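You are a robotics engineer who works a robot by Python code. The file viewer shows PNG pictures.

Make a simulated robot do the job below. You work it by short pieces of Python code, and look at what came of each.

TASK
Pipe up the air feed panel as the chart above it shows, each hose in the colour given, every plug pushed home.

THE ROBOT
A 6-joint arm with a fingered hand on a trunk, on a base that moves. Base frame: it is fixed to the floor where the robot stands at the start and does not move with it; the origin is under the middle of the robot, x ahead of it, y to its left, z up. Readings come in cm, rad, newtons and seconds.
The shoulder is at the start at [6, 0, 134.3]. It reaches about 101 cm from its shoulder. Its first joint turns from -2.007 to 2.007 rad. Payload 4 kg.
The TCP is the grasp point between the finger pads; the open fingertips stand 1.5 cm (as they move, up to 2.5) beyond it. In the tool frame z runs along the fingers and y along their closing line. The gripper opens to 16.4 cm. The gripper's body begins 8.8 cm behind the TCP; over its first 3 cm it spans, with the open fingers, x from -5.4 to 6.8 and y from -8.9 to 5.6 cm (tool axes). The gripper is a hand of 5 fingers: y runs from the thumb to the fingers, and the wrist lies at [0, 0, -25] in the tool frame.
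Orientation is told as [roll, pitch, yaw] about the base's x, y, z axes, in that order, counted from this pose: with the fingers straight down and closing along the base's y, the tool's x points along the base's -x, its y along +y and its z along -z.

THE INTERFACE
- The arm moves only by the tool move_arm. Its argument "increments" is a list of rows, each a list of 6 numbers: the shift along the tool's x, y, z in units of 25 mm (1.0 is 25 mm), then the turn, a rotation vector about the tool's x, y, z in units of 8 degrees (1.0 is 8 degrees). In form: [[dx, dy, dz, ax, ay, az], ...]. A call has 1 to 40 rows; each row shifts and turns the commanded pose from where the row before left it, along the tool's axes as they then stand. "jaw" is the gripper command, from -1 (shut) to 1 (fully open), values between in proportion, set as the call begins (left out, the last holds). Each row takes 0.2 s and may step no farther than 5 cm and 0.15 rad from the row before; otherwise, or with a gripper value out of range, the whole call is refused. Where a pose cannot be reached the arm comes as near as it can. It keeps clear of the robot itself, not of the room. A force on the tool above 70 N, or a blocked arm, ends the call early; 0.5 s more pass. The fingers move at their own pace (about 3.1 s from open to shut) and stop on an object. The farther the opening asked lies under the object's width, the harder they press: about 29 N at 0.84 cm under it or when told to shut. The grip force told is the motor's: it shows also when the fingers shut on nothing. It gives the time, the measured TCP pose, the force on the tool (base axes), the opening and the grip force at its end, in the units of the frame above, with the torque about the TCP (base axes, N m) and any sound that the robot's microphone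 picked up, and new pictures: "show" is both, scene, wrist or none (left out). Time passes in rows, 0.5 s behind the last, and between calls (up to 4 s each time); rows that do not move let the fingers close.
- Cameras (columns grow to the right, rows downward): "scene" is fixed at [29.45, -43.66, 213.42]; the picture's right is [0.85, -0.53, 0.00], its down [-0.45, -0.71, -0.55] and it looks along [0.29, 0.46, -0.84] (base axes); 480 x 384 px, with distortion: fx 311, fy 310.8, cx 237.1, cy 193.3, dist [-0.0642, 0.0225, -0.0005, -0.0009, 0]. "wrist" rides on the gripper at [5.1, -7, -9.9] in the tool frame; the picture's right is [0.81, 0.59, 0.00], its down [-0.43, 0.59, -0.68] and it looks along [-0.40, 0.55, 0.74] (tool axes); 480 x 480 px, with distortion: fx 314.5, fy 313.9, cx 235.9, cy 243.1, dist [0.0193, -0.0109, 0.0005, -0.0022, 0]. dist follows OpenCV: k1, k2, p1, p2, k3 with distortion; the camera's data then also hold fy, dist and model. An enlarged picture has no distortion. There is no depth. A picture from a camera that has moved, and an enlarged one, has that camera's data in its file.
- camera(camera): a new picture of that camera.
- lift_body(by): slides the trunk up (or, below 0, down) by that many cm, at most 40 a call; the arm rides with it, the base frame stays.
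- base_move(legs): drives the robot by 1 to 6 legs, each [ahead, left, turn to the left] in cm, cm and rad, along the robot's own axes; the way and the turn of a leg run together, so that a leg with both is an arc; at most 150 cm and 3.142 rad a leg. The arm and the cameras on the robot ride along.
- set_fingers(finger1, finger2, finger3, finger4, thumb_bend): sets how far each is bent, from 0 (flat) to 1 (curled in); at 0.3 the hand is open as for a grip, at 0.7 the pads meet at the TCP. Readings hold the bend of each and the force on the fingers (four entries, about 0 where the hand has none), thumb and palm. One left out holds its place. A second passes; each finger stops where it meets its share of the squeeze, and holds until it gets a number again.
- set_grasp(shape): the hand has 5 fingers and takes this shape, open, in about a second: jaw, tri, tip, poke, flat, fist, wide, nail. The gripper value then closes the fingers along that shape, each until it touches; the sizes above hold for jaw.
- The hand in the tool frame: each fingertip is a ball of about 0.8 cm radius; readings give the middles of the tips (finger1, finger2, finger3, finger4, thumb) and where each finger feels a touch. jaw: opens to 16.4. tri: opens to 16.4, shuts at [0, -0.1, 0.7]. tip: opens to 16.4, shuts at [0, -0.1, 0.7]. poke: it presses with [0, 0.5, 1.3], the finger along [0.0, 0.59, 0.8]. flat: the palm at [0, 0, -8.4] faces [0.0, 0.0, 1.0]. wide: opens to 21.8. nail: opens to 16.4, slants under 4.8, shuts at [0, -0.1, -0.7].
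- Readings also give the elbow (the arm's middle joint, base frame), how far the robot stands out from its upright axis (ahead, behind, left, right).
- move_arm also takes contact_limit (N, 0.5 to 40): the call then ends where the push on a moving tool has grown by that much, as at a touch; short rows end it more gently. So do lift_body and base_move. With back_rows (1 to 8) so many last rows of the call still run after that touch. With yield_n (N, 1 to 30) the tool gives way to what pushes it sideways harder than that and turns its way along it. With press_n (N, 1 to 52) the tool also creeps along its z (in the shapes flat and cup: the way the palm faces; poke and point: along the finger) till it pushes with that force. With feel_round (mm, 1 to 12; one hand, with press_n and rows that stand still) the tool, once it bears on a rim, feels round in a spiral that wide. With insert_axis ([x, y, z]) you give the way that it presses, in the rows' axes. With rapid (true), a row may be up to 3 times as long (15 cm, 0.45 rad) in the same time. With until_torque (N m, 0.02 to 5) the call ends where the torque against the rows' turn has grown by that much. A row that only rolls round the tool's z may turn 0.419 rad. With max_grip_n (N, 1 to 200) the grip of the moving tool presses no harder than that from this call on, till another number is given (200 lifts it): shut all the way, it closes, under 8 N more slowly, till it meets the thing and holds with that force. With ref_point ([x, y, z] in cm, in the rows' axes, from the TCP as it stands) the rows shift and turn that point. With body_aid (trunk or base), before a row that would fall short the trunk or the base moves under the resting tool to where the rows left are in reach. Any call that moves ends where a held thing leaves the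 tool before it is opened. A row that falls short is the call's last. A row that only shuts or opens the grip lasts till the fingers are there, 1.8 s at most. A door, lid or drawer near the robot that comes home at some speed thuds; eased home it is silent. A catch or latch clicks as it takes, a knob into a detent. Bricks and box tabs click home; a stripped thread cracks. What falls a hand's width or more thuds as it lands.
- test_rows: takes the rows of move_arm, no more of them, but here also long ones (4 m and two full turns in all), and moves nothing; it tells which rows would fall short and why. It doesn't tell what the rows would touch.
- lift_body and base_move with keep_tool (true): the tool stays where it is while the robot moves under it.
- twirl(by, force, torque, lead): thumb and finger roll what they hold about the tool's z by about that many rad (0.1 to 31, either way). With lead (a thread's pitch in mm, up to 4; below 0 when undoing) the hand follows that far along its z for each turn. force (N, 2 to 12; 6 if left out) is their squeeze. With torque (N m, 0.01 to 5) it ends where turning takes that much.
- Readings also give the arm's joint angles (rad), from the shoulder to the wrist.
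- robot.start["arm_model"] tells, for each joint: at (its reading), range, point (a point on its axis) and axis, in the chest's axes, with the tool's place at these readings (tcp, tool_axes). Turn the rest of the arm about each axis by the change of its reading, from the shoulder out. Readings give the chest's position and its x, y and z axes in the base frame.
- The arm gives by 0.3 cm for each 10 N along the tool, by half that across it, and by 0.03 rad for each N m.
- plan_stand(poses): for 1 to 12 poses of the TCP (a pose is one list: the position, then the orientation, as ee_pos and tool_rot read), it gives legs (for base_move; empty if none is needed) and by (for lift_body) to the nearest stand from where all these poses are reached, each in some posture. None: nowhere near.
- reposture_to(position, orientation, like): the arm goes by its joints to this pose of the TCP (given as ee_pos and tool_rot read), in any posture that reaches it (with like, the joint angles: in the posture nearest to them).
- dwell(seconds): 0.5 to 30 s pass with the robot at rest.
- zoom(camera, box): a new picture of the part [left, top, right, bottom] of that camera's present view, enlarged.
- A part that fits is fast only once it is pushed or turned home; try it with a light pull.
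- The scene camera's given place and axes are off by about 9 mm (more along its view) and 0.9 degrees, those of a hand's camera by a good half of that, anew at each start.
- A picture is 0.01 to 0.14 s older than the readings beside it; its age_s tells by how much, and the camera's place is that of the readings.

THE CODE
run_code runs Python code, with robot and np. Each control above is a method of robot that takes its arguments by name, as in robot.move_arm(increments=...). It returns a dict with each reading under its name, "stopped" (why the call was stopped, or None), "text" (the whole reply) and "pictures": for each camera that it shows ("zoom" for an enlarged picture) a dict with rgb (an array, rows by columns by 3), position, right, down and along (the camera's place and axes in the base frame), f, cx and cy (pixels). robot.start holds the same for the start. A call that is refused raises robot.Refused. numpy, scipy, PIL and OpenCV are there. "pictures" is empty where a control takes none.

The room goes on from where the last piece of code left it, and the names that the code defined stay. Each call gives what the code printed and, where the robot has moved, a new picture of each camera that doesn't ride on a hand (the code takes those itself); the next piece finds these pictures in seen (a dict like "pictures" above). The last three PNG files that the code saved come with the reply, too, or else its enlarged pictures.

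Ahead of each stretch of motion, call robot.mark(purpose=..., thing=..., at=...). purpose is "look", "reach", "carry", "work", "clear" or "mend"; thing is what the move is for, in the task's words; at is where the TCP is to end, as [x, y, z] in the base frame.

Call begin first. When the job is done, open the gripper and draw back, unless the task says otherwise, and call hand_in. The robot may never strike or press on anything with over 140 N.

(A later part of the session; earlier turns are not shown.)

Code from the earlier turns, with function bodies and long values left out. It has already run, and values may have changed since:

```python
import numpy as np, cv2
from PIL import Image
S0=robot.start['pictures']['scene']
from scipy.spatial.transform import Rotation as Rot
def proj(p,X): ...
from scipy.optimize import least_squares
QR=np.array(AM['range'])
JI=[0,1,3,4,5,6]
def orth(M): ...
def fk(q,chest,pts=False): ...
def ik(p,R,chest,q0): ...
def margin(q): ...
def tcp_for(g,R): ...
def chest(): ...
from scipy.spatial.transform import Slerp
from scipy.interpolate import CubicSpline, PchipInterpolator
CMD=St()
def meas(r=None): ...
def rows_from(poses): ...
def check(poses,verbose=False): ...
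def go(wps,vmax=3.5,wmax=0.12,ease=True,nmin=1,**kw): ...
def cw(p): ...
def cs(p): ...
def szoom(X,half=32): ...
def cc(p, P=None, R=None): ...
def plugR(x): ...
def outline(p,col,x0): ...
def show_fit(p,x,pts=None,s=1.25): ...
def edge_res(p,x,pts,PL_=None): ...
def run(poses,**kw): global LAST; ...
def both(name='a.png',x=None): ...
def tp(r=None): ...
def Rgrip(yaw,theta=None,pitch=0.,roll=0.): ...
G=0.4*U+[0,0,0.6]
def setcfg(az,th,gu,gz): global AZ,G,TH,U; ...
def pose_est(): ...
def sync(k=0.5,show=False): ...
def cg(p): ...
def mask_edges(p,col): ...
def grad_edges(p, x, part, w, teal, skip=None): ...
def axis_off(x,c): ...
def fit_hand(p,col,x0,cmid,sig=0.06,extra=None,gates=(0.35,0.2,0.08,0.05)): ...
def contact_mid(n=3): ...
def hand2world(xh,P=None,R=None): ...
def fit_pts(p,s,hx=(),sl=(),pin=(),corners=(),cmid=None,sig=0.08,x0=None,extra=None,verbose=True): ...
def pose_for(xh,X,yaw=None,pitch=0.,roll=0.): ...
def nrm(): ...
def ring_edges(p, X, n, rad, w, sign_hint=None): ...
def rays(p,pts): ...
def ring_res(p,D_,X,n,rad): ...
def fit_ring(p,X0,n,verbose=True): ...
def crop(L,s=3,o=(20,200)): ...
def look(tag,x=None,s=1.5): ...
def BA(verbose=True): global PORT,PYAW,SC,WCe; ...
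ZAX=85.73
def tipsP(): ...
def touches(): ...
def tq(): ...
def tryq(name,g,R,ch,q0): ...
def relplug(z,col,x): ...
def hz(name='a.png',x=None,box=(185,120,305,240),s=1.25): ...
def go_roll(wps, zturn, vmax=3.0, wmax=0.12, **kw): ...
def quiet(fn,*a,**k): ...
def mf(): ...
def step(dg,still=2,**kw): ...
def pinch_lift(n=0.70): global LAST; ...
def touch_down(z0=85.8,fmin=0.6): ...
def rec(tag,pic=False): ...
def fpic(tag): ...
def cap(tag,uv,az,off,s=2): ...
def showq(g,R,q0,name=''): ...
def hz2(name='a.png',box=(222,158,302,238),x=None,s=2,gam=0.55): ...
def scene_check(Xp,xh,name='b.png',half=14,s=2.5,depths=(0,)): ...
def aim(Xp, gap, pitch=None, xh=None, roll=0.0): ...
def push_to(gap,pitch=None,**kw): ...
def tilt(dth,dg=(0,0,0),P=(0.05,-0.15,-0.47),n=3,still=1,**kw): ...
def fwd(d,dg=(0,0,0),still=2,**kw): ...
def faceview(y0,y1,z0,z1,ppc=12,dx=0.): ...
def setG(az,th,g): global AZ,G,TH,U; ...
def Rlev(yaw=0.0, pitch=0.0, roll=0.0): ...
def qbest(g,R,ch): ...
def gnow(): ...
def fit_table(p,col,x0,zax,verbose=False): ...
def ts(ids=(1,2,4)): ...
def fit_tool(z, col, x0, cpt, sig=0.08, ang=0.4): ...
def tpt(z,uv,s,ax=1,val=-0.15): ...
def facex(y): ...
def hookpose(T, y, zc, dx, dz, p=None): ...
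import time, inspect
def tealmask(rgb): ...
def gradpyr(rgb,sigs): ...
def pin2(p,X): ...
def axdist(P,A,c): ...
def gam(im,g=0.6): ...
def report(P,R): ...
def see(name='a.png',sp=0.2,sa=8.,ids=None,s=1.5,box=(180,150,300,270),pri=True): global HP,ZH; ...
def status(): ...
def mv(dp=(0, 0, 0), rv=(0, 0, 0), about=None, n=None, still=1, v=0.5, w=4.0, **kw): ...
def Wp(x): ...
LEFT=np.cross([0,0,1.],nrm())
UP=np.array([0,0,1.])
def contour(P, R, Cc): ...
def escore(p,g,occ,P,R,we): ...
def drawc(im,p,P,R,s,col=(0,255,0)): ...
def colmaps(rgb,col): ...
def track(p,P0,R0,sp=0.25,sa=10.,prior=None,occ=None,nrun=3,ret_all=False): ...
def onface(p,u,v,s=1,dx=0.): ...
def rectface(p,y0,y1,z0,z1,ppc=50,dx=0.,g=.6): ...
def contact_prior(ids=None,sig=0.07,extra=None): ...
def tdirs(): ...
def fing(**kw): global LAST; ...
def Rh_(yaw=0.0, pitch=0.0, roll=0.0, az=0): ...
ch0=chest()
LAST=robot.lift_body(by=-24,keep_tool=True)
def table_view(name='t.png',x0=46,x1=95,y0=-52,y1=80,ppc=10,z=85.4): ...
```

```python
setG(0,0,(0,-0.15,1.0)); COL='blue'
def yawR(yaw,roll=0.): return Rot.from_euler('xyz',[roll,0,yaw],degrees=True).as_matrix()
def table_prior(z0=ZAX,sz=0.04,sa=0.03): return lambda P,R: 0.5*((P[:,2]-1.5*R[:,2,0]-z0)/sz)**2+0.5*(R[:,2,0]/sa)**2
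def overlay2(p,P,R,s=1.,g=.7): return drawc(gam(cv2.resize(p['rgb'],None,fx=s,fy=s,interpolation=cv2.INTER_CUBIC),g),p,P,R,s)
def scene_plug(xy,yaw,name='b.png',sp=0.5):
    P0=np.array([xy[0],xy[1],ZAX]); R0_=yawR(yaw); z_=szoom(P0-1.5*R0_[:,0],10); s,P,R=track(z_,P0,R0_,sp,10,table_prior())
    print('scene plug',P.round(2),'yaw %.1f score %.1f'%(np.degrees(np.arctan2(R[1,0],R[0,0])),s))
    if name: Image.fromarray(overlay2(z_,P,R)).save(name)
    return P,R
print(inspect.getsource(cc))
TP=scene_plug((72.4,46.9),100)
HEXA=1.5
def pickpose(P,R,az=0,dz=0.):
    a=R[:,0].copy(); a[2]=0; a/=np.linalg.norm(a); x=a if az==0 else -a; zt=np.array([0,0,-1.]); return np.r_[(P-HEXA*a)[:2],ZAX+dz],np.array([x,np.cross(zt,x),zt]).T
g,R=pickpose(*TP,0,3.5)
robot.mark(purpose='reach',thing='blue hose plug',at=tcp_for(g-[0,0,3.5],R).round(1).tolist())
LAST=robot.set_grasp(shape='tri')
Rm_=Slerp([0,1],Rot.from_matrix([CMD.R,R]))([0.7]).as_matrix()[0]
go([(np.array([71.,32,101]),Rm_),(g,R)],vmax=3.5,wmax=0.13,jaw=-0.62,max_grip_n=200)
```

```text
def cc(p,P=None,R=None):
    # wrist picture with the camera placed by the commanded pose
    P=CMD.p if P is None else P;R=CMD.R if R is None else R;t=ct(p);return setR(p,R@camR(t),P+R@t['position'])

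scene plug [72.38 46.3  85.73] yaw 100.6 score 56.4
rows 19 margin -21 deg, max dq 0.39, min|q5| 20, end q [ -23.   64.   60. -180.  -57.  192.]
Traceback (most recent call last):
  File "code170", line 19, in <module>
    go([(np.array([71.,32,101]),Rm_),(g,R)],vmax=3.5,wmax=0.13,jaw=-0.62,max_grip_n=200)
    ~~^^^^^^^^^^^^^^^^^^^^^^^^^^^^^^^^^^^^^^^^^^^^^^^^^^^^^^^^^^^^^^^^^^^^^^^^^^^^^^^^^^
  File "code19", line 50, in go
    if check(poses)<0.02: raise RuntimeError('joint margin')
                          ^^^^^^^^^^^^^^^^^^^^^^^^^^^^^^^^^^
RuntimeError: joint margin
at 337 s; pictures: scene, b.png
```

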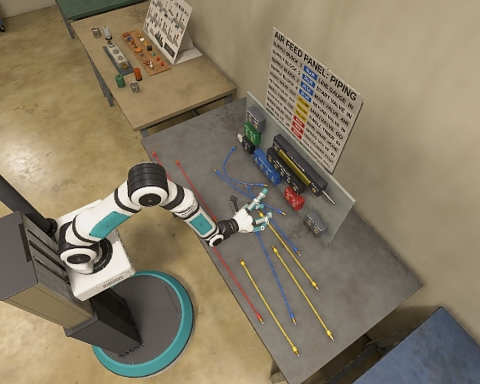

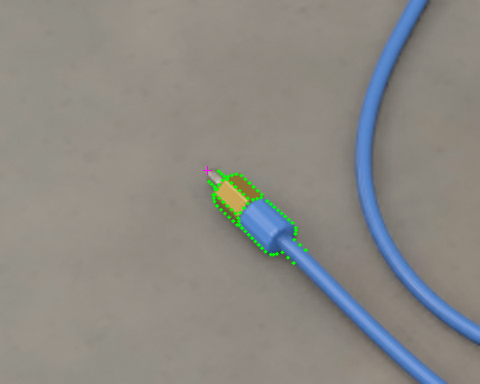

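```python
def ikb(p,R,q6hint=None):
    # the posture with the forearm roll near zero
    best=None
    for q5 in (0.7,-0.9):
        for q6 in ((0,1.6,-1.6) if q6hint is None else (q6hint,)):
            qn,e=ik(p,R,chest(),np.array([0,1.0,0,1.6,0,q5,q6])); qn[4]=(qn[4]+np.pi)%(2*np.pi)-np.pi; qn[6]=(qn[6]+np.pi)%(2*np.pi)-np.pi
            if abs(qn[4])>np.pi/2: qn[4]-=np.sign(qn[4])*np.pi; qn[5]*=-1; qn[6]=(qn[6]+2*np.pi)%(2*np.pi)-np.pi
            if best is None or e<best[1]: best=(qn,e)
            if e<1e-3 and qn[3]>0: return qn,e
    return best
def handballs(ropen=2.3,spare=True):
    L=[]
    for az in (54,126,270):
        e=np.array([np.cos(np.radians(az)),np.sin(np.radians(az)),0])
        for r,z_,rad in ((ropen,.7,.85),(ropen+1.9,-.7,1.),(max(5.3,ropen+2.6),-3.3,1.15),(5.,-6,1.15)): L.append(np.r_[r*e+[0,0,z_],rad])
    for az in (-18,198):
        e=np.array([np.cos(np.radians(az)),np.sin(np.radians(az)),0])
        for r,z_,rad in ((11.9,-1.1,.85),(10.3,0.,.85),(9.6,-2.6,1.),(7.5,-4.6,1.15),(5.5,-6.8,1.15)): L.append(np.r_[r*e+[0,0,z_],rad])
    L+=[[0,0,-11.5,5.6],[0,0,-18,4.5],[0,0,-25,5.5],[5.7,-7.8,-11,2.3]]; return np.array(L)
def clearance(poses,ropen=2.3):
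    B=handballs(ropen); ct_=[];cf=[]
    for p,R in poses:
        X=p+B[:,:3]@R.T; ct_.append((X[:,2]-B[:,3]).min()-85.05); ins=(X[:,1]<56)&(X[:,1]>-18); cf.append(np.where(ins,90.4-0.012*(X[:,1]-20)-X[:,0]-B[:,3],99).min())
    return np.array(ct_),np.array(cf)
def planj(wps,vmax=3.5,wmax=0.13,qmax=0.16):
    qs=[ik(CMD.p,CMD.R,chest(),np.array(LAST['joint angles']))[0]]
    for g,R in wps:
        q,e=ikb(tcp_for(g,R),R)
        if e>0.02: raise RuntimeError('unreachable %s'%g)
        qs.append(q)
    qs=np.array(qs); ds=[]
    for a,b in zip(qs[:-1],qs[1:]):
        F=[fk(a+(b-a)*s,chest()) for s in np.linspace(0,1,7)]
        ds.append(max(sum(np.linalg.norm(u[0]-v[0]) for u,v in zip(F[:-1],F[1:]))/vmax,sum(Rot.from_matrix(u[1].T@v[1]).magnitude() for u,v in zip(F[:-1],F[1:]))/wmax,np.abs(b-a).max()/qmax,1e-3))
    t=np.r_[0,np.cumsum(ds)]; Q=PchipInterpolator(t,qs) if len(t)>2 else (lambda x: qs[0]+(qs[1]-qs[0])*x/t[-1]); n=int(np.ceil(t[-1]))+2
    while True:
        wv=np.ones(n)
        if n>=4: wv[0]=wv[-1]=.35; wv[1]=wv[-2]=.75
        qq=[np.array(Q(x)) for x in np.minimum(np.cumsum(wv)/wv.sum()*t[-1],t[-1])]; poses=[fk(q,chest()) for q in qq]; poses=[(p,orth(R)) for p,R in poses]; poses[-1]=(tcp_for(*wps[-1]),wps[-1][1]); rw=np.array(rows_from(poses))
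        if np.linalg.norm(rw[:,:3],axis=1).max()*2.5<min(4.8,vmax*1.35) and np.linalg.norm(rw[:,3:],axis=1).max()*np.radians(8)<0.147: break
        n+=1
    c1,c2=clearance(poses); print('rows',n,'margin %.0f'%np.degrees(min(margin(q) for q in qq)),'end q',np.degrees(qq[-1][JI]).round(0),'table',c1[:-2].min().round(1),c1[-1].round(1),'face',c2[:-2].min().round(1),c2[-1].round(1))
    return poses,min(margin(q) for q in qq),c1,c2
def goj(wps,vmax=3.5,wmax=0.13,cmin=-0.3,**kw):
    poses,m,c1,c2=planj(wps,vmax,wmax)
    if m<0.04 or min(c1.min(),c2.min())<cmin: raise RuntimeError('margin or clearance')
    return run(poses,**kw)
poses,m,c1,c2=planj([(g+[-1,-3,5],R),(g,R)]); print(np.array([p for p,_ in poses]).round(0).tolist(),c1.round(1))
print(robot.test_rows(increments=rows_from(poses))['text'][:600])
```

```text
rows 36 margin 21 end q [-23.  64.  60.  -0.  57.  12.] table -2.7 3.6 face 11.6 11.4
[[74.0, 6.0, 101.0], [74.0, 7.0, 99.0], [74.0, 8.0, 97.0], [74.0, 9.0, 95.0], [73.0, 10.0, 93.0], [73.0, 11.0, 92.0], [72.0, 12.0, 90.0], [72.0, 13.0, 89.0], [71.0, 14.0, 89.0], [70.0, 15.0, 88.0], [70.0, 16.0, 87.0], [69.0, 17.0, 87.0], [68.0, 18.0, 87.0], [68.0, 20.0, 87.0], [67.0, 21.0, 87.0], [67.0, 22.0, 88.0], [67.0, 23.0, 88.0], [67.0, 24.0, 88.0], [67.0, 26.0, 89.0], [66.0, 27.0, 89.0], [67.0, 28.0, 90.0], [67.0, 29.0, 90.0], [67.0, 30.0, 91.0], [67.0, 32.0, 91.0], [67.0, 33.0, 92.0], [68.0, 34.0, 92.0], [68.0, 35.0, 93.0], [69.0, 37.0, 93.0], [70.0, 38.0, 94.0], [70.0, 39.0, 94.0], [71.0, 41.0, 95.0], [72.0, 42.0, 95.0], [72.0, 43.0, 95.0], [73.0, 44.0, 93.0], [73.0, 45.0, 91.0], [73.0, 45.0, 90.0]] [ 4.1  2.5  0.7 -0.7 -1.7 -2.3 -2.6 -2.7 -2.6 -2.4 -2.1 -1.7 -1.2 -0.6  0.1  0.6  1.   1.5  2.   2.5  3.1  3.6  4.1  4.6  5.1  5.7  6.2  6.7  7.2  7.7  8.2
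  8.6  8.   6.   4.3  3.6]
every row is in reach
fingertips at the last pose, as now bent (base frame): [[67.6, 54.7, 90.7], [79.0, 51.4, 89.5], [81.0, 41.0, 89.5], [71.5, 33.5, 90.9], [64.1, 43.2, 89.3]]
at 339 s; pictures: scene
```

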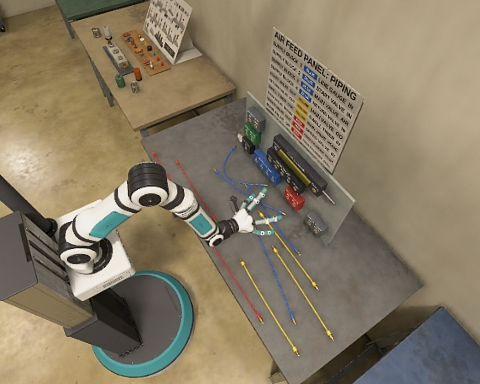

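```python
def ikh(y,q0):
    def full(x):
        q=np.zeros(7); q[[0,1,3]]=x; q[4]=y[3]; q[5]=y[4]-x[1]-x[2]; q[6]=y[5]; return q
    def f(x):
        p,R=fk(full(x),chest()); return p+R@G-y[:3]
    s=least_squares(f,q0[[0,1,3]],method='lm'); return full(s.x),np.linalg.norm(s.fun)
def planj(wps,vmax=3.5,wmax=0.13,ease=(True,True)):
    # wps: (g,R) or (g,u): u in 0..1 blends the wrist between the full waypoints on both sides
    q0=ik(CMD.p,CMD.R,chest(),np.array(LAST['joint angles']))[0]; wr=lambda q:np.array([q[4],q[1]+q[3]+q[5],q[6]]); Ws=[wr(q0)]
    for g,R in wps:
        if np.ndim(R)==0: Ws.append(float(R)); continue
        q,e=ikb(tcp_for(g,R),R)
        if e>0.02: raise RuntimeError('unreachable %s'%g)
        Ws.append(wr(q))
    fu=[i for i,w_ in enumerate(Ws) if np.ndim(w_)]
    for i,w_ in enumerate(Ws):
        if i not in fu: a=max(j for j in fu if j<i); b=min(j for j in fu if j>i); Ws[i]=Ws[a]+w_*(Ws[b]-Ws[a])
    Y=np.array([np.r_[g,w_] for g,w_ in zip([gnow()]+[np.array(g,float) for g,_ in wps],Ws)]); ds=[]; q=q0
    for a,b in zip(Y[:-1],Y[1:]):
        F=[]
        for s in np.linspace(0,1,6): q,_=ikh(a+(b-a)*s,q); F.append(fk(q,chest())[1])
        ds.append(max(np.linalg.norm(b[:3]-a[:3])/vmax,sum(Rot.from_matrix(u.T@v).magnitude() for u,v in zip(F[:-1],F[1:]))/wmax,np.abs(b[3:]-a[3:]).max()/0.17,1e-3))
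    t=np.r_[0,np.cumsum(ds)]; Q=PchipInterpolator(t,Y) if len(t)>2 else (lambda x: Y[0]+(Y[1]-Y[0])*x/t[-1]); n=int(np.ceil(t[-1]))+2
    while True:
        wv=np.ones(n)
        if n>=4:
            if ease[0]: wv[0]=.35;wv[1]=.75
            if ease[1]: wv[-1]=.35;wv[-2]=.75
        qq=[];q=q0;em=0
        for x in np.minimum(np.cumsum(wv)/wv.sum()*t[-1],t[-1]): q,e=ikh(np.array(Q(x)),q); qq.append(q); em=max(em,e)
        poses=[fk(q,chest()) for q in qq]; poses=[(p,orth(R)) for p,R in poses]; poses[-1]=(tcp_for(*wps[-1]),wps[-1][1]); rw=np.array(rows_from(poses))
        k=max(np.linalg.norm(rw[:,:3],axis=1).max()*2.5/min(4.8,vmax*1.4),np.linalg.norm(rw[:,3:],axis=1).max()*np.radians(8)/0.147)
        if k<1: break
        n=max(n+1,int(n*k))
    m=min(margin(q) for q in qq) if em<0.02 else -1
    c1,c2=clearance(poses); print('rows',n,'margin %.0f'%np.degrees(m),'end q',np.degrees(qq[-1][JI]).round(0),'table',c1[:-2].min().round(1),c1[-1].round(1),'face',c2[:-2].min().round(1),c2[-1].round(1))
    return poses,m,c1,c2
def wrist_plug(P,R,name='a.png',sp=0.3,half=42):
    pc=robot.camera(camera='wrist')['pictures']['wrist']; uv=np.clip(proj(cc(pc),P-1.3*R[:,0])[0],half,480-half).astype(int)
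    z_=cc(robot.zoom(camera='wrist',box=[int(uv[0]-half),int(uv[1]-half),int(uv[0]+half),int(uv[1]+half)])['pictures']['zoom'])
    s,P2,R2=track(z_,P,R,sp,6,table_prior(sz=0.07,sa=0.02))
    print('wrist plug',P2.round(2),'d',(P2-P).round(2),'yaw %.1f score %.1f'%(np.degrees(np.arctan2(R2[1,0],R2[0,0])),s),'meas-cmd',(meas()[0]-CMD.p).round(2))
    if name: Image.fromarray(overlay2(z_,P2,R2,1.5)).save(name)
    return P2,R2
goj([(np.array([71.5,34,101]),0.75),(g,R)],jaw=-0.62,max_grip_n=200)
TP=wrist_plug(*TP)
```

```text
rows 20 margin 21 end q [-23.  64.  60.  -0.  57.  12.] table 5.0 3.6 face 12.4 11.4
t 343.7 g [72.467 44.841 89.189] dp [-0.199  0.02  -0.04 ] dr [-0.07 -0.25  0.12] F [0.4, -0.2, -0.4]
wrist plug [72.35 46.33 85.79] d [-0.03  0.03  0.06] yaw 100.4 score 47.7 meas-cmd [-0.2   0.02 -0.04]
at 344 s; pictures: scene, a.png
```

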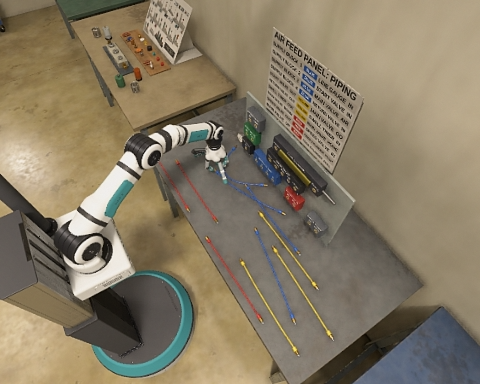

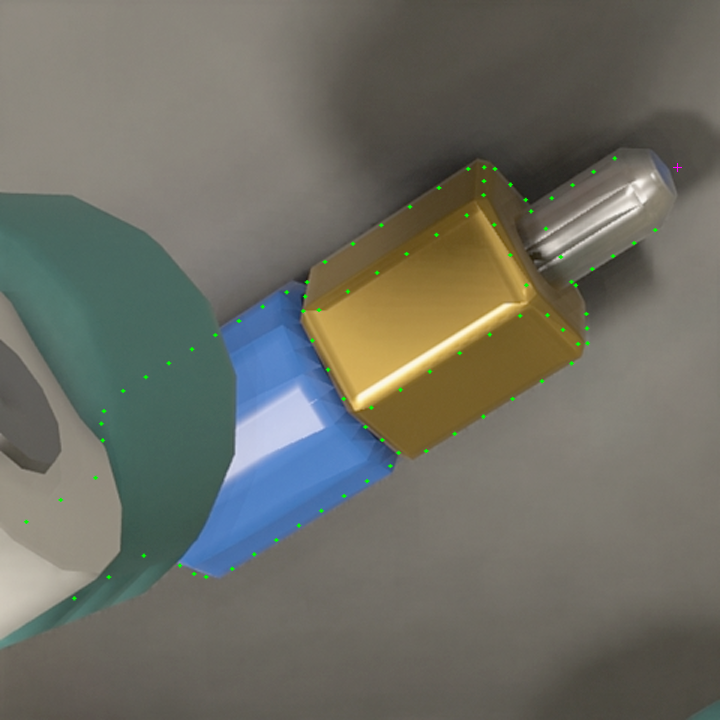

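```python
g,R=pickpose(*TP,0,0.)
quiet(go,[(g+[0,0,0.45],R)],vmax=1.6,ease=False); 
mv([0,0,-0.5],n=2,still=0,contact_limit=2.5); print(gnow())
mv(n=1,still=1,jaw=-0.86); tdirs(); print(LAST['fingertips'],LAST['gripper_force'])
HP=(np.array([HEXA,-0.2,1.05]),plugR(np.zeros(6))); ims=[see(name=None,s=1.5)]
Image.fromarray(np.hstack(ims)).save('a.png')
```

```text
t 345.9 tcp [72.77 44.88 86.68] F [-0.2  0.2 -0.3] ff [0.1, 0.0, 0.0, 0.1, 0.1] w 3.15  
[72.622 44.856 85.68 ]
t 347.6 tcp [72.77 44.88 86.68] F [ 0.3 -0.2  1. ] ff [0.0, 6.2, 7.3, 0.0, 9.6] w 1.44  
    f2 [0.73 1.04 0.39]>[-0.27 -0.45  0.15] | f3 [-0.51  0.99  0.52]>[ 0.03 -0.38  0.23] | th [-0.01 -1.2   0.47]>[0.04 0.51 0.24]
[[10.15, -3.22, -0.15], [0.73, 1.04, 0.39], [-0.51, 0.99, 0.52], [-10.1, -3.35, -0.06], [-0.01, -1.2, 0.47]] 11.4
scores [28.0, 27.8, 27.7] P [ 1.37 -0.16  1.44] a [0.998 0.    0.058] phi 3.3 e 0.90 hexahead 1.38 | f2(s-0.70 n-1.01 d1.57 F6.2) f3(s-1.93 n-0.81 d1.41 F7.3) th(s-1.44 n-0.89 d1.37 F9.6)
at 348 s; pictures: scene, a.png
```

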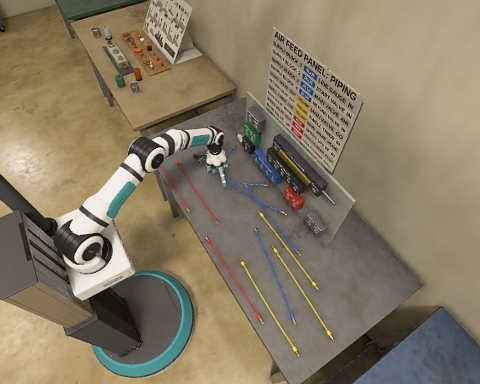

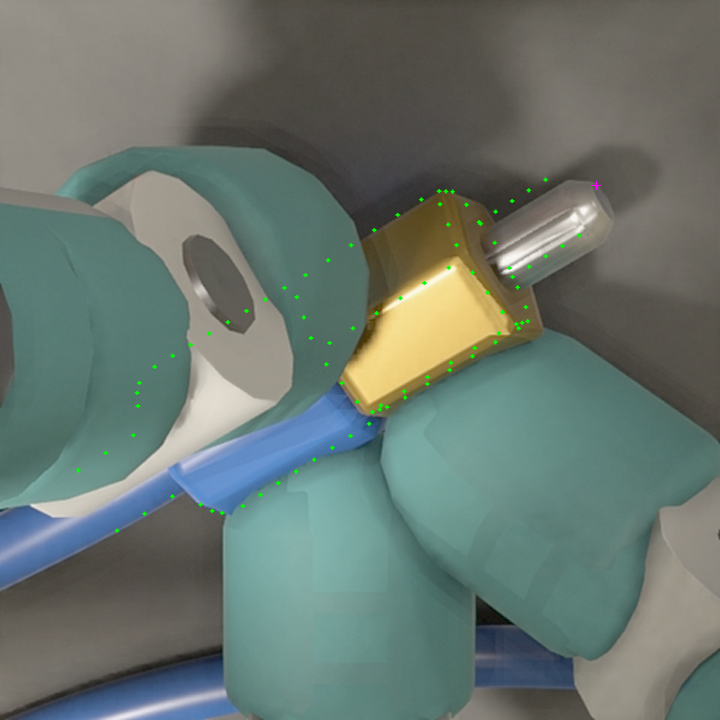

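```python
mv([0,0,-0.15],n=1,still=1,max_grip_n=5); tdirs()
mv([0,0,-0.15],n=1,still=1); tdirs(); print(LAST['fingertips'],LAST['gripper_force'],meas()[0]); see()
```

```text
t 348.4 tcp [72.77 44.88 86.53] F [ 1.4 -0.1  6.3] ff [0.0, 3.8, 5.0, 0.0, 5.3] w 1.43  
    f2 [0.73 1.04 0.39]>[-0.23 -0.49  0.29] | f3 [-0.64  1.05  0.55]>[ 0.17 -0.46  0.15] | th [-0.04 -1.24  0.47]>[0.03 0.53 0.19]
t 349.1 tcp [72.77 44.88 86.38] F [-0.8 -0.3  9. ] ff [0.0, 3.8, 4.5, 0.0, 5.9] w 1.37  
    f2 [0.73 1.04 0.39]>[-0.33 -0.45  0.33] | f3 [-0.64  1.05  0.55]>[ 0.13 -0.44  0.18] | th [-0.04 -1.24  0.47]>[0.02 0.55 0.22]
[[9.2, -3.0, 0.42], [0.73, 1.04, 0.39], [-0.64, 1.05, 0.55], [-9.23, -3.02, 0.32], [-0.04, -1.24, 0.47]] 5.3 [72.91 45.   86.71]
scores [27.7, 27.6, 27.6] P [ 1.41 -0.11  1.42] a [0.997 0.036 0.072] phi 4.1 e 0.85 hexahead 1.47 | f2(s-0.71 n-0.98 d1.53 F3.8) f3(s-2.07 n-0.72 d1.43 F4.5) f4(s-10.79 n-0.33 d2.55 F0.0) th(s-1.56 n-0.84 d1.37 F5.9)
at 349 s; pictures: scene, a.png
```

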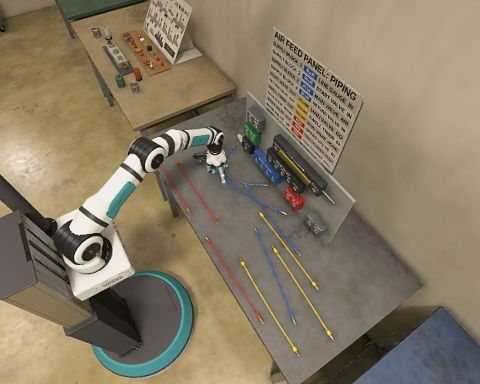

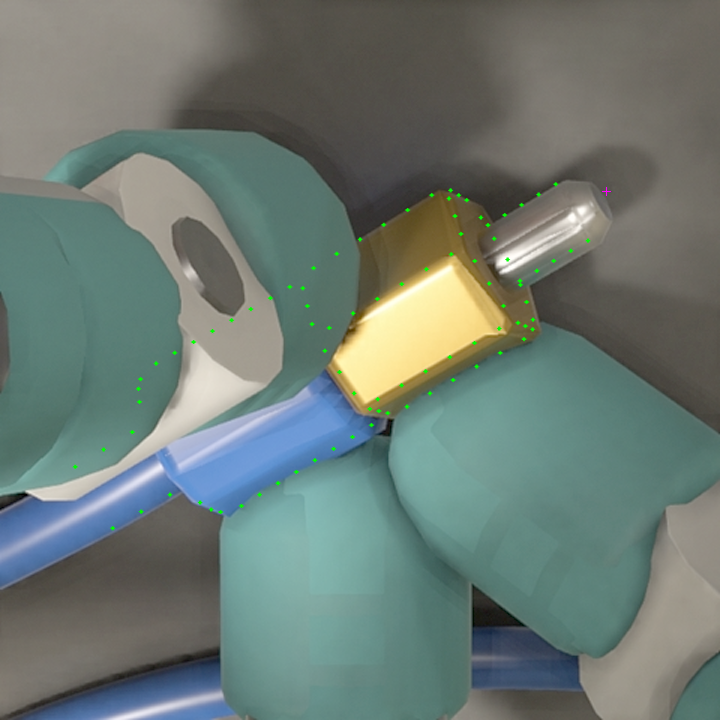

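```python
mv([0,0,0.1],n=1,still=2,jaw=-0.72); tdirs(); print(LAST['fingertips'],meas()[0])
mv(n=1,still=1,jaw=-0.86,max_grip_n=4); tdirs(); print(LAST['fingertips'],LAST['gripper_force'],meas()[0]); see(pri=False)
```

```text
t 350.3 tcp [72.77 44.88 86.48] F [ 0.5 -0.1  3.8] ff [0.0, 0.0, 0.3, 0.1, 1.4] w 2.21  
    f2 [0.89 1.27 0.53]>None | f3 [-0.85  1.27  0.49]>[-0.15 -0.15  1.01] | th [ 0.   -1.61  0.5 ]>[ 0.06 -0.13  0.85]
[[9.2, -2.96, 0.29], [0.89, 1.27, 0.53], [-0.85, 1.27, 0.49], [-9.18, -2.99, 0.29], [0.0, -1.61, 0.5]] [72.88 45.   86.5 ]
t 351.2 tcp [72.77 44.88 86.48] F [ 0.3 -0.   2.9] ff [0.0, 1.1, 1.2, 0.0, 4.8] w 1.7  
    f2 [0.74 1.11 0.62]>[ 0.09 -0.74 -0.02] | f3 [-0.8   1.15  0.59]>[ 0.02 -0.72  0.05] | th [ 0.01 -1.49  0.58]>[0.02 0.25 0.47]
[[11.01, -3.59, -0.81], [0.74, 1.11, 0.62], [-0.8, 1.15, 0.59], [-11.08, -3.58, -0.74], [0.01, -1.49, 0.58]] 4.4 [72.84 44.98 86.53]
scores [38.7, 38.7, 38.7] P [ 1.55 -0.4   0.78] a [ 0.999 -0.039 -0.018] phi -1.0 e 0.21 hexahead 1.56 | f2(s-0.86 n-0.17 d1.48 F1.1) f3(s-2.40 n-0.23 d1.47 F1.2) th(s-1.49 n-0.22 d1.18 F4.8)
at 351 s; pictures: scene, a.png
```

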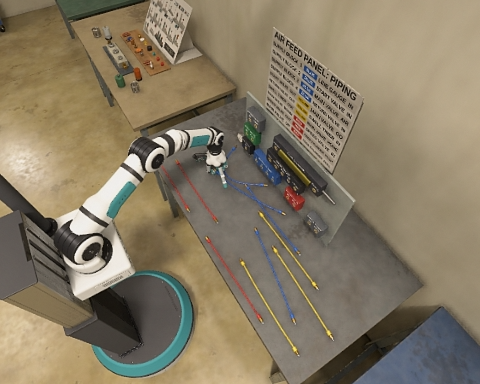

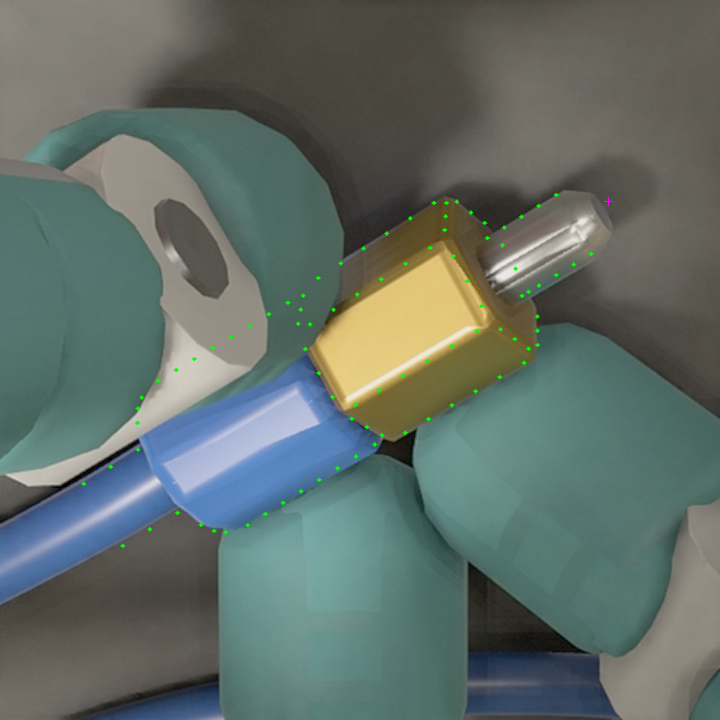

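```python
robot.mark(purpose='carry',thing='blue hose plug',at=[85,19.8,99.6])
quiet(run,[(CMD.p+[0,0,z_],CMD.R.copy()) for z_ in (0.3,0.7,1.3,2.1,2.1)]); status(); tdirs(); print(LAST['fingertips'],LAST['gripper_force']); see()
```

```text
t 352.4 tcp [72.77 44.88 88.58] F [ 0.3 -0.9 -0.7] ff [0.0, 1.0, 1.3, 0.1, 2.5] w 1.68  
    f2 [0.77 1.17 0.41]>[ 0.06 -0.63  0.24] | f3 [-0.8   1.15  0.59]>[ 0.   -0.62  0.06] | th [ 0.01 -1.49  0.58]>[0.  0.7 0. ]
[[9.62, -3.18, 0.0], [0.77, 1.17, 0.41], [-0.8, 1.15, 0.59], [-10.23, -3.3, -0.11], [0.01, -1.49, 0.58]] 4.1
scores [32.2, 32.2, 32.2] P [ 1.48 -0.25  0.93] a [ 0.999 -0.034 -0.039] phi -2.3 e 0.45 hexahead 1.47 | f1(s8.27 n-0.61 d2.72 F0.0) f2(s-0.73 n-0.55 d1.50 F1.0) f3(s-2.31 n-0.43 d1.39 F1.3) th(s-1.41 n-0.41 d1.36 F2.5)
at 352 s; pictures: scene, a.png
```

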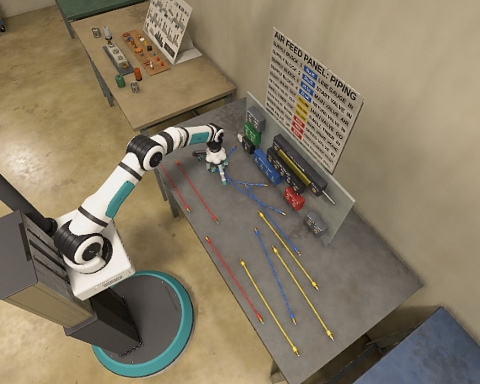

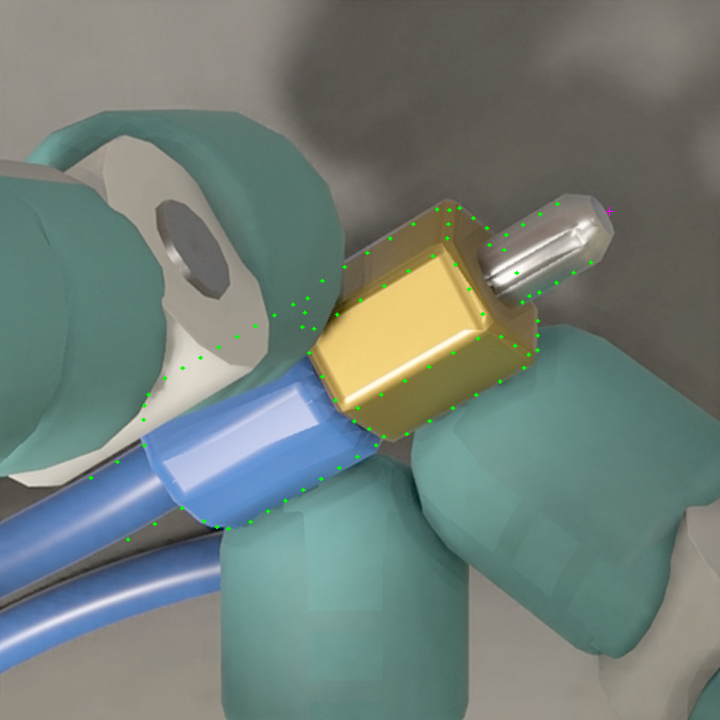

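```python
mv(n=1,still=1,max_grip_n=6); tdirs(); print(LAST['fingertips'],LAST['gripper_force'])
fing(finger1=0.0,finger4=0.0); tdirs(); see()
```

```text
t 353.3 tcp [72.77 44.88 88.58] F [-0.  -0.1 -0.2] ff [0.0, 2.2, 2.7, 0.0, 4.5] w 1.54  
    f2 [0.79 1.07 0.56]>[ 0.1  -0.59  0.05] | f3 [-0.8   1.15  0.59]>[ 0.05 -0.67  0.04] | th [ 0.04 -1.43  0.64]>[0.03 0.64 0.02]
[[9.06, -2.98, 0.35], [0.79, 1.07, 0.56], [-0.8, 1.15, 0.59], [-9.61, -3.16, 0.29], [0.04, -1.43, 0.64]] 5.9
t 354.2 bend [0.19, 0.68, 0.68, 0.19, 0.66] ff [0.1, 2.2, 2.4, 0.1, 4.5, 0.1] gf 4.4 
    [[9.85, -3.32, 0.02], [0.79, 1.07, 0.56], [-0.8, 1.15, 0.59], [-9.69, -3.14, 0.21], [0.04, -1.43, 0.64]]
    f2 [0.79 1.07 0.56]>[-0.06 -0.66 -0.03] | f3 [-0.8   1.15  0.59]>[ 0.   -0.59  0.  ] | th [ 0.04 -1.43  0.64]>[-0.01  0.66 -0.06]
scores [31.4, 31.3, 31.3] P [ 1.46 -0.23  1.  ] a [ 0.999 -0.032 -0.035] phi -2.0 e 0.45 hexahead 1.43 | f1(s8.52 n-0.69 d2.90 F0.1) f2(s-0.69 n-0.47 d1.36 F2.2) f3(s-2.28 n-0.49 d1.40 F2.4) th(s-1.36 n-0.41 d1.31 F4.5)
at 354 s; pictures: scene, a.png
```

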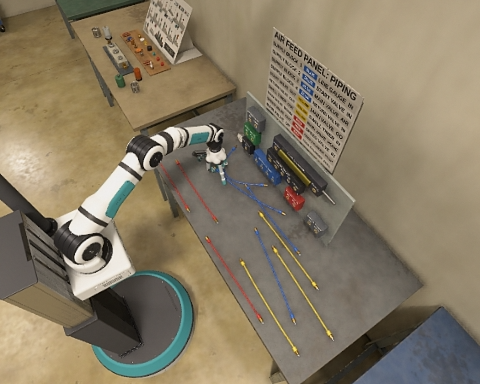

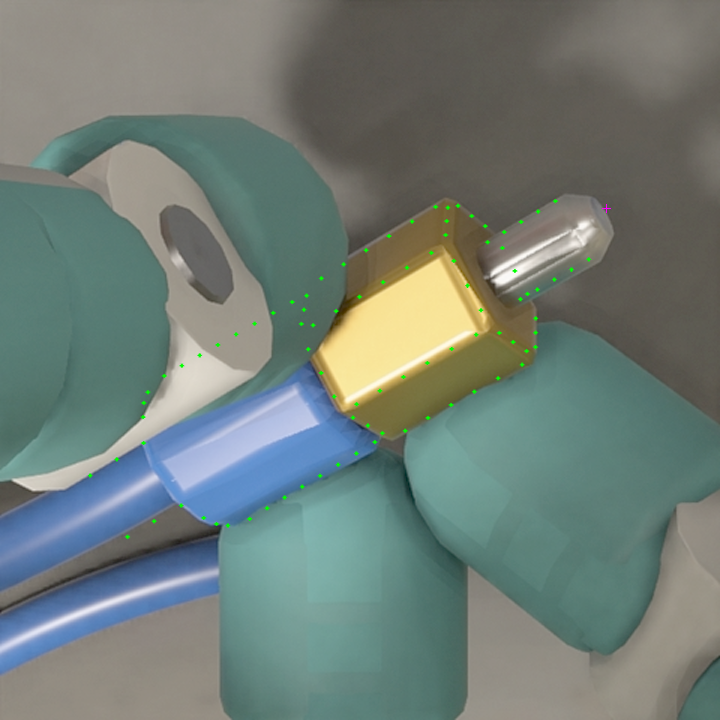

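```python
setG(0,0,(0,-0.2,0.62))
KS=np.array([facex(19.25),19.25,98.55])
Rs=Rh_(pitch=4); pre=KS+0.35*LEFT+1.05*UP-3.2*nrm()
goj([(np.array([71.5,46,98]),0.25),(np.array([68,51,118]),0.85),(np.array([67.5,54,127.3]),Rh_(yaw=15,pitch=5))],vmax=3.2); status(); print(LAST['bend'])
if LAST['finger forces'][4]>1:
    goj([(np.array([74,43,117]),0.4),(np.array([82,25,102.5]),0.9),(pre,Rs)],vmax=3.0); status(); print(LAST['bend']); see()
    w=robot.camera(camera='wrist')['pictures']['wrist']; Image.fromarray(gam(cv2.resize(w['rgb'],None,fx=2,fy=2,interpolation=cv2.INTER_CUBIC),.7)).save('w.png'); table_view()
```

```text
rows 19 margin 25 end q [-41.  15. 119.  36. -45.  65.] table 2.7 30.3 face 11.7 20.9
t 359.1 g [ 67.379  54.052 127.168] dp [-0.119  0.05  -0.134] dr [ 0.04 -0.2   0.27] F [-0.2, 0.0, -0.2]
  > touch: [-, [0.73, 0.5, 0.66], [-0.68, 0.46, 0.59], -, [-0.01, -0.73, 0.67]]
t 359.1 tcp [ 66.96  53.64 127.35] F [-0.2  0.  -0.2] ff [0.0, 2.3, 2.4, 0.0, 4.5] w 8.63  
[0.18, 0.68, 0.68, 0.17, 0.66]
rows 19 margin 15 end q [ -1.  59.  96.   1. -61.  90.] table 3.5 2.5 face 4.4 2.2
t 364.2 g [87.195 19.591 99.576] dp [-0.009  0.026 -0.023] dr [-0.15  0.05  0.32] F [0.1, -0.1, -0.5]
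  > touch: [-, [0.69, 0.46, 0.57], [-0.65, 0.53, 0.7], -, [-0.06, -0.77, 0.62]]
t 364.2 tcp [86.59 19.35 99.64] F [ 0.1 -0.1 -0.5] ff [0.1, 2.4, 2.2, 0.1, 4.4] w 8.63  
[0.18, 0.68, 0.68, 0.17, 0.66]
scores [35.1, 35.1, 35.1] P [ 1.48 -0.22  0.96] a [ 0.995 -0.023 -0.099] phi -5.7 e 0.56 hexahead 1.42 | f1(s8.61 n-0.26 d2.82 F0.1) f2(s-0.68 n-0.47 d1.35 F2.4) f3(s-2.26 n-0.60 d1.44 F2.2) th(s-1.37 n-0.58 d1.36 F4.4)
at 364 s; pictures: scene, a.png, w.png, t.png
```

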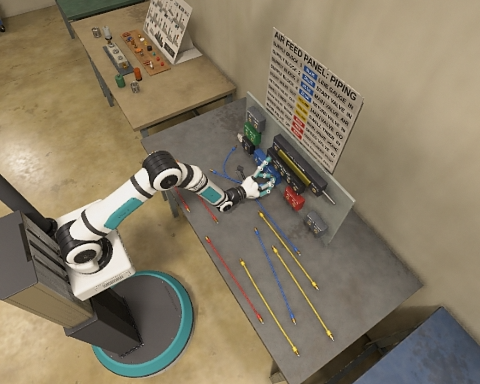

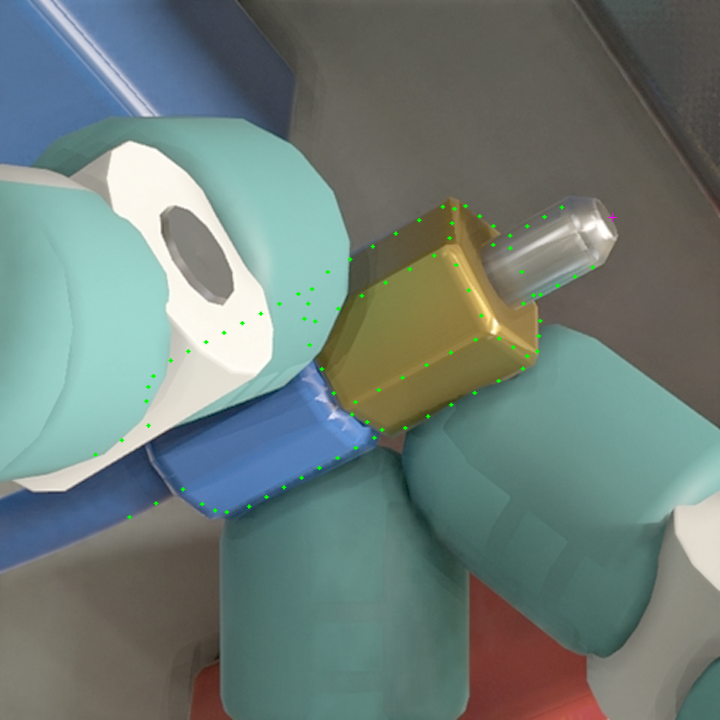

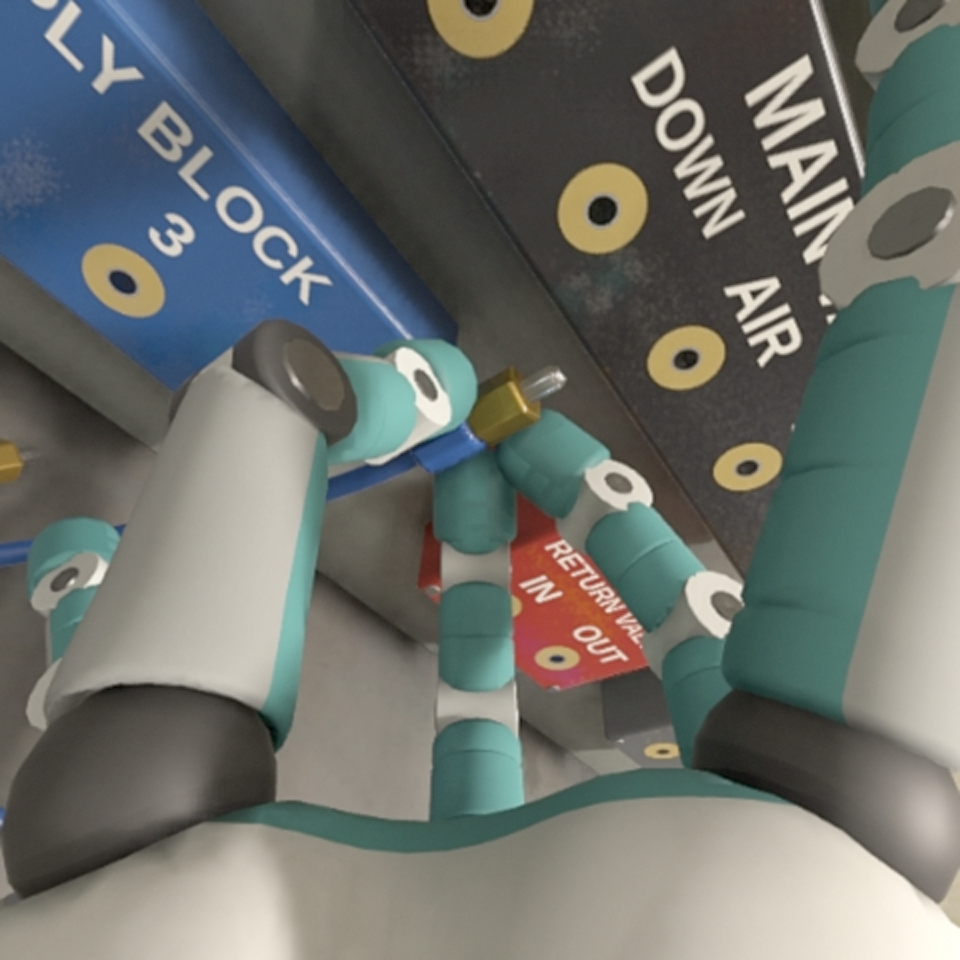

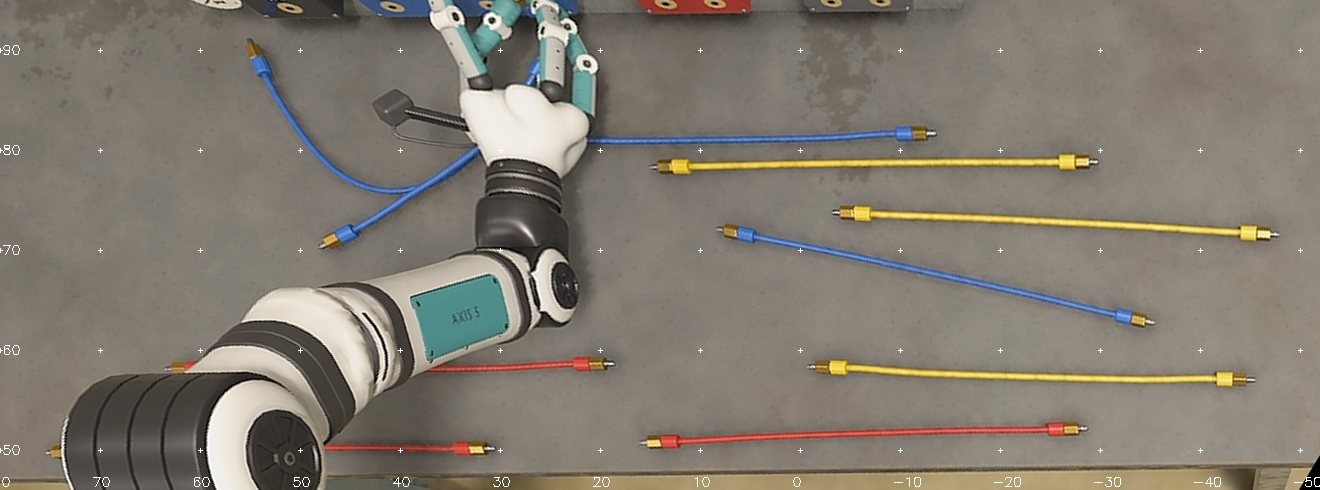

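```python
fing(finger1=0.0,finger4=0.0)
def panel_off(names,verbose=True):
    # where the panel is, in the frame of the commanded pose, against my stored port places
    pc=cc(robot.camera(camera='wrist')['pictures']['wrist']); out=[]
    for nm in names:
        uv=proj(pc,PORT[nm])[0]; h=int(max(40,1.6*pc['f']/((PORT[nm]-pc['position'])@pc['along']))); uv=np.clip(uv,h,480-h).astype(int)
        z_=cc(robot.zoom(camera='wrist',box=[int(uv[0]-h),int(uv[1]-h),int(uv[0]+h),int(uv[1]+h)])['pictures']['zoom']); X_,_=fit_ring(z_,PORT[nm],nrm(),False); out.append(X_-PORT[nm])
        if verbose: print(nm,out[-1].round(2),end=' | ')
    if verbose: print()
    return np.median(out,0)
OFF=panel_off(['S3','DOWN','AIR','UP']); print(OFF)
```

```text
t 365.2 bend [0.12, 0.68, 0.68, 0.16, 0.66] ff [0.0, 2.7, 2.2, 0.0, 4.6, 0.0] gf 5.2 
    [[10.57, -3.4, -0.61], [0.77, 1.14, 0.64], [-0.8, 1.15, 0.59], [-9.98, -3.19, 0.0], [0.03, -1.41, 0.52]]
S3 [-0.04  0.1   0.06] | DOWN [-0.09  0.12  0.03] | AIR [-0.19  0.17  0.04] | UP [-0.26  0.23  0.03] | 
[-0.141  0.146  0.035]
at 366 s; pictures: scene, 740_zoom.png, 741_zoom.png, 742_zoom.png
```

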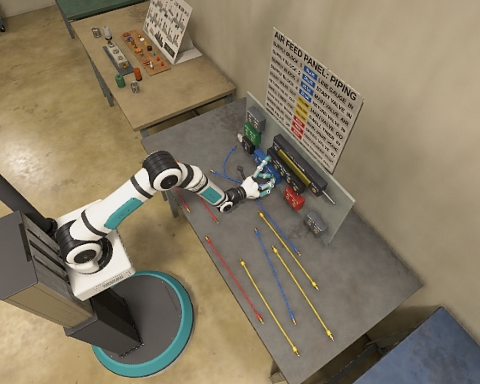

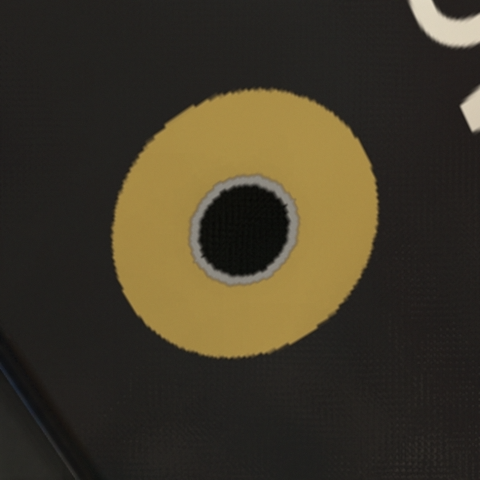

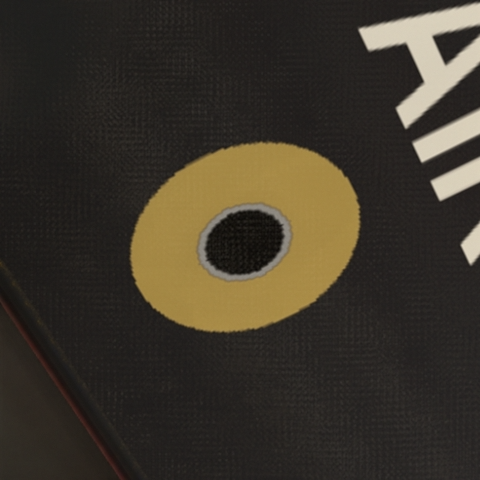

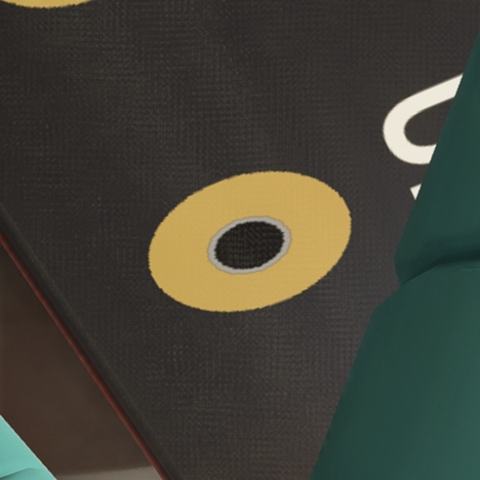

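```python
OFF=np.array([-0.07,0.12,0.04])
robot.mark(purpose='work',thing='blue hose plug',at=[90.1,19.5,99.6])
def to(g,R,v=0.5,w=3.,still=1,**kw):
    n=max(1,int(np.ceil(max(np.linalg.norm(g-gnow())/v,np.degrees(Rot.from_matrix(CMD.R.T@R).magnitude())/w)))); S=Slerp([0,1],Rot.from_matrix([CMD.R,R])); g0=gnow()
    poses=[(g0+s*(g-g0)-S([s]).as_matrix()[0]@G,S([s]).as_matrix()[0]) for s in np.linspace(0,1,n+1)[1:]]
    if quiet(check,poses)<0.02: raise RuntimeError('margin')
    quiet(run,poses+[poses[-1]]*still,**kw); status()
def predict(dphi,de=0.):
    global HP
    c=np.array([0,-.2,.75]); D=Rot.from_rotvec([0,-np.radians(dphi),0]).as_matrix(); HP=(c+D@(HP[0]-c),D@HP[1])
ims=[]
for d,h,p_,dphi,v in ((-1.0,1.05,4,0,1.0),(-0.65,1.05,3.5,12,.4),(-0.3,1.05,3,14,.4)):
    to(KS+OFF+0.35*LEFT+h*UP+d*nrm(),Rh_(pitch=p_),v=v); tdirs(); predict(dphi); ims.append(see(name=None,s=1))
Image.fromarray(np.hstack(ims)).save('a.png')
```

```text
t 367.1 tcp [88.72 19.59 99.79] F [ 0.4 -0.4  0.1] ff [0.0, 0.1, 0.1, 0.0, 0.0] w 9.62 stopped in row 4: the held thing left the tool; the commanded pose is now the measured one 
    f2 [0.67 0.71 0.42]>None | f3 [-0.68  0.67  0.41]>None | th [-0.05 -0.94  0.29]>None
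scores [5.2, 4.3, 3.0] P [ 1.23 -0.44  1.56] a [ 0.998 -0.018 -0.061] phi -3.5 e 1.28 hexahead 1.19 | f2(s-0.51 n-1.17 d1.64 F0.1) f3(s-1.86 n-1.26 d1.66 F0.1) th(s-1.19 n-1.34 d1.44 F0.0)
t 367.9 tcp [89.07 19.5  99.68] F [-0.2  0.  -0.1] ff [0.0, 0.1, 0.0, 0.0, 0.0] w 10.03  
    f2 [0.67 0.71 0.42]>None | f3 [-0.68  0.67  0.41]>None | th [-0.05 -0.94  0.29]>None
scores [16.0, 15.8, 11.9] P [ 0.45 -0.28  1.66] a [0.972 0.169 0.163] phi 9.4 e 1.21 hexahead 0.65 | f2(s0.18 n-1.26 d1.59 F0.1) f3(s-1.15 n-1.05 d1.56 F0.0) f4(s-11.53 n-0.25 d1.18 F0.0) th(s-0.82 n-1.27 d1.38 F0.0)
t 368.8 tcp [89.42 19.51 99.67] F [0.  0.6 1.1] ff [0.1, 0.0, 0.0, 0.1, 0.1] w 10.03  
    f2 [0.67 0.71 0.42]>None | f3 [-0.68  0.67  0.41]>None | th [-0.05 -0.94  0.29]>None
scores [20.4, 19.3, 19.3] P [-0.46 -0.41  1.54] a [0.931 0.212 0.296] phi 17.2 e 1.26 hexahead -0.11 | f2(s0.96 n-1.41 d1.69 F0.0) f3(s-0.31 n-1.01 d1.55 F0.0) f4(s-10.97 n1.13 d1.39 F0.1) th(s-0.10 n-1.32 d1.42 F0.1)
at 369 s; pictures: scene, a.png
```

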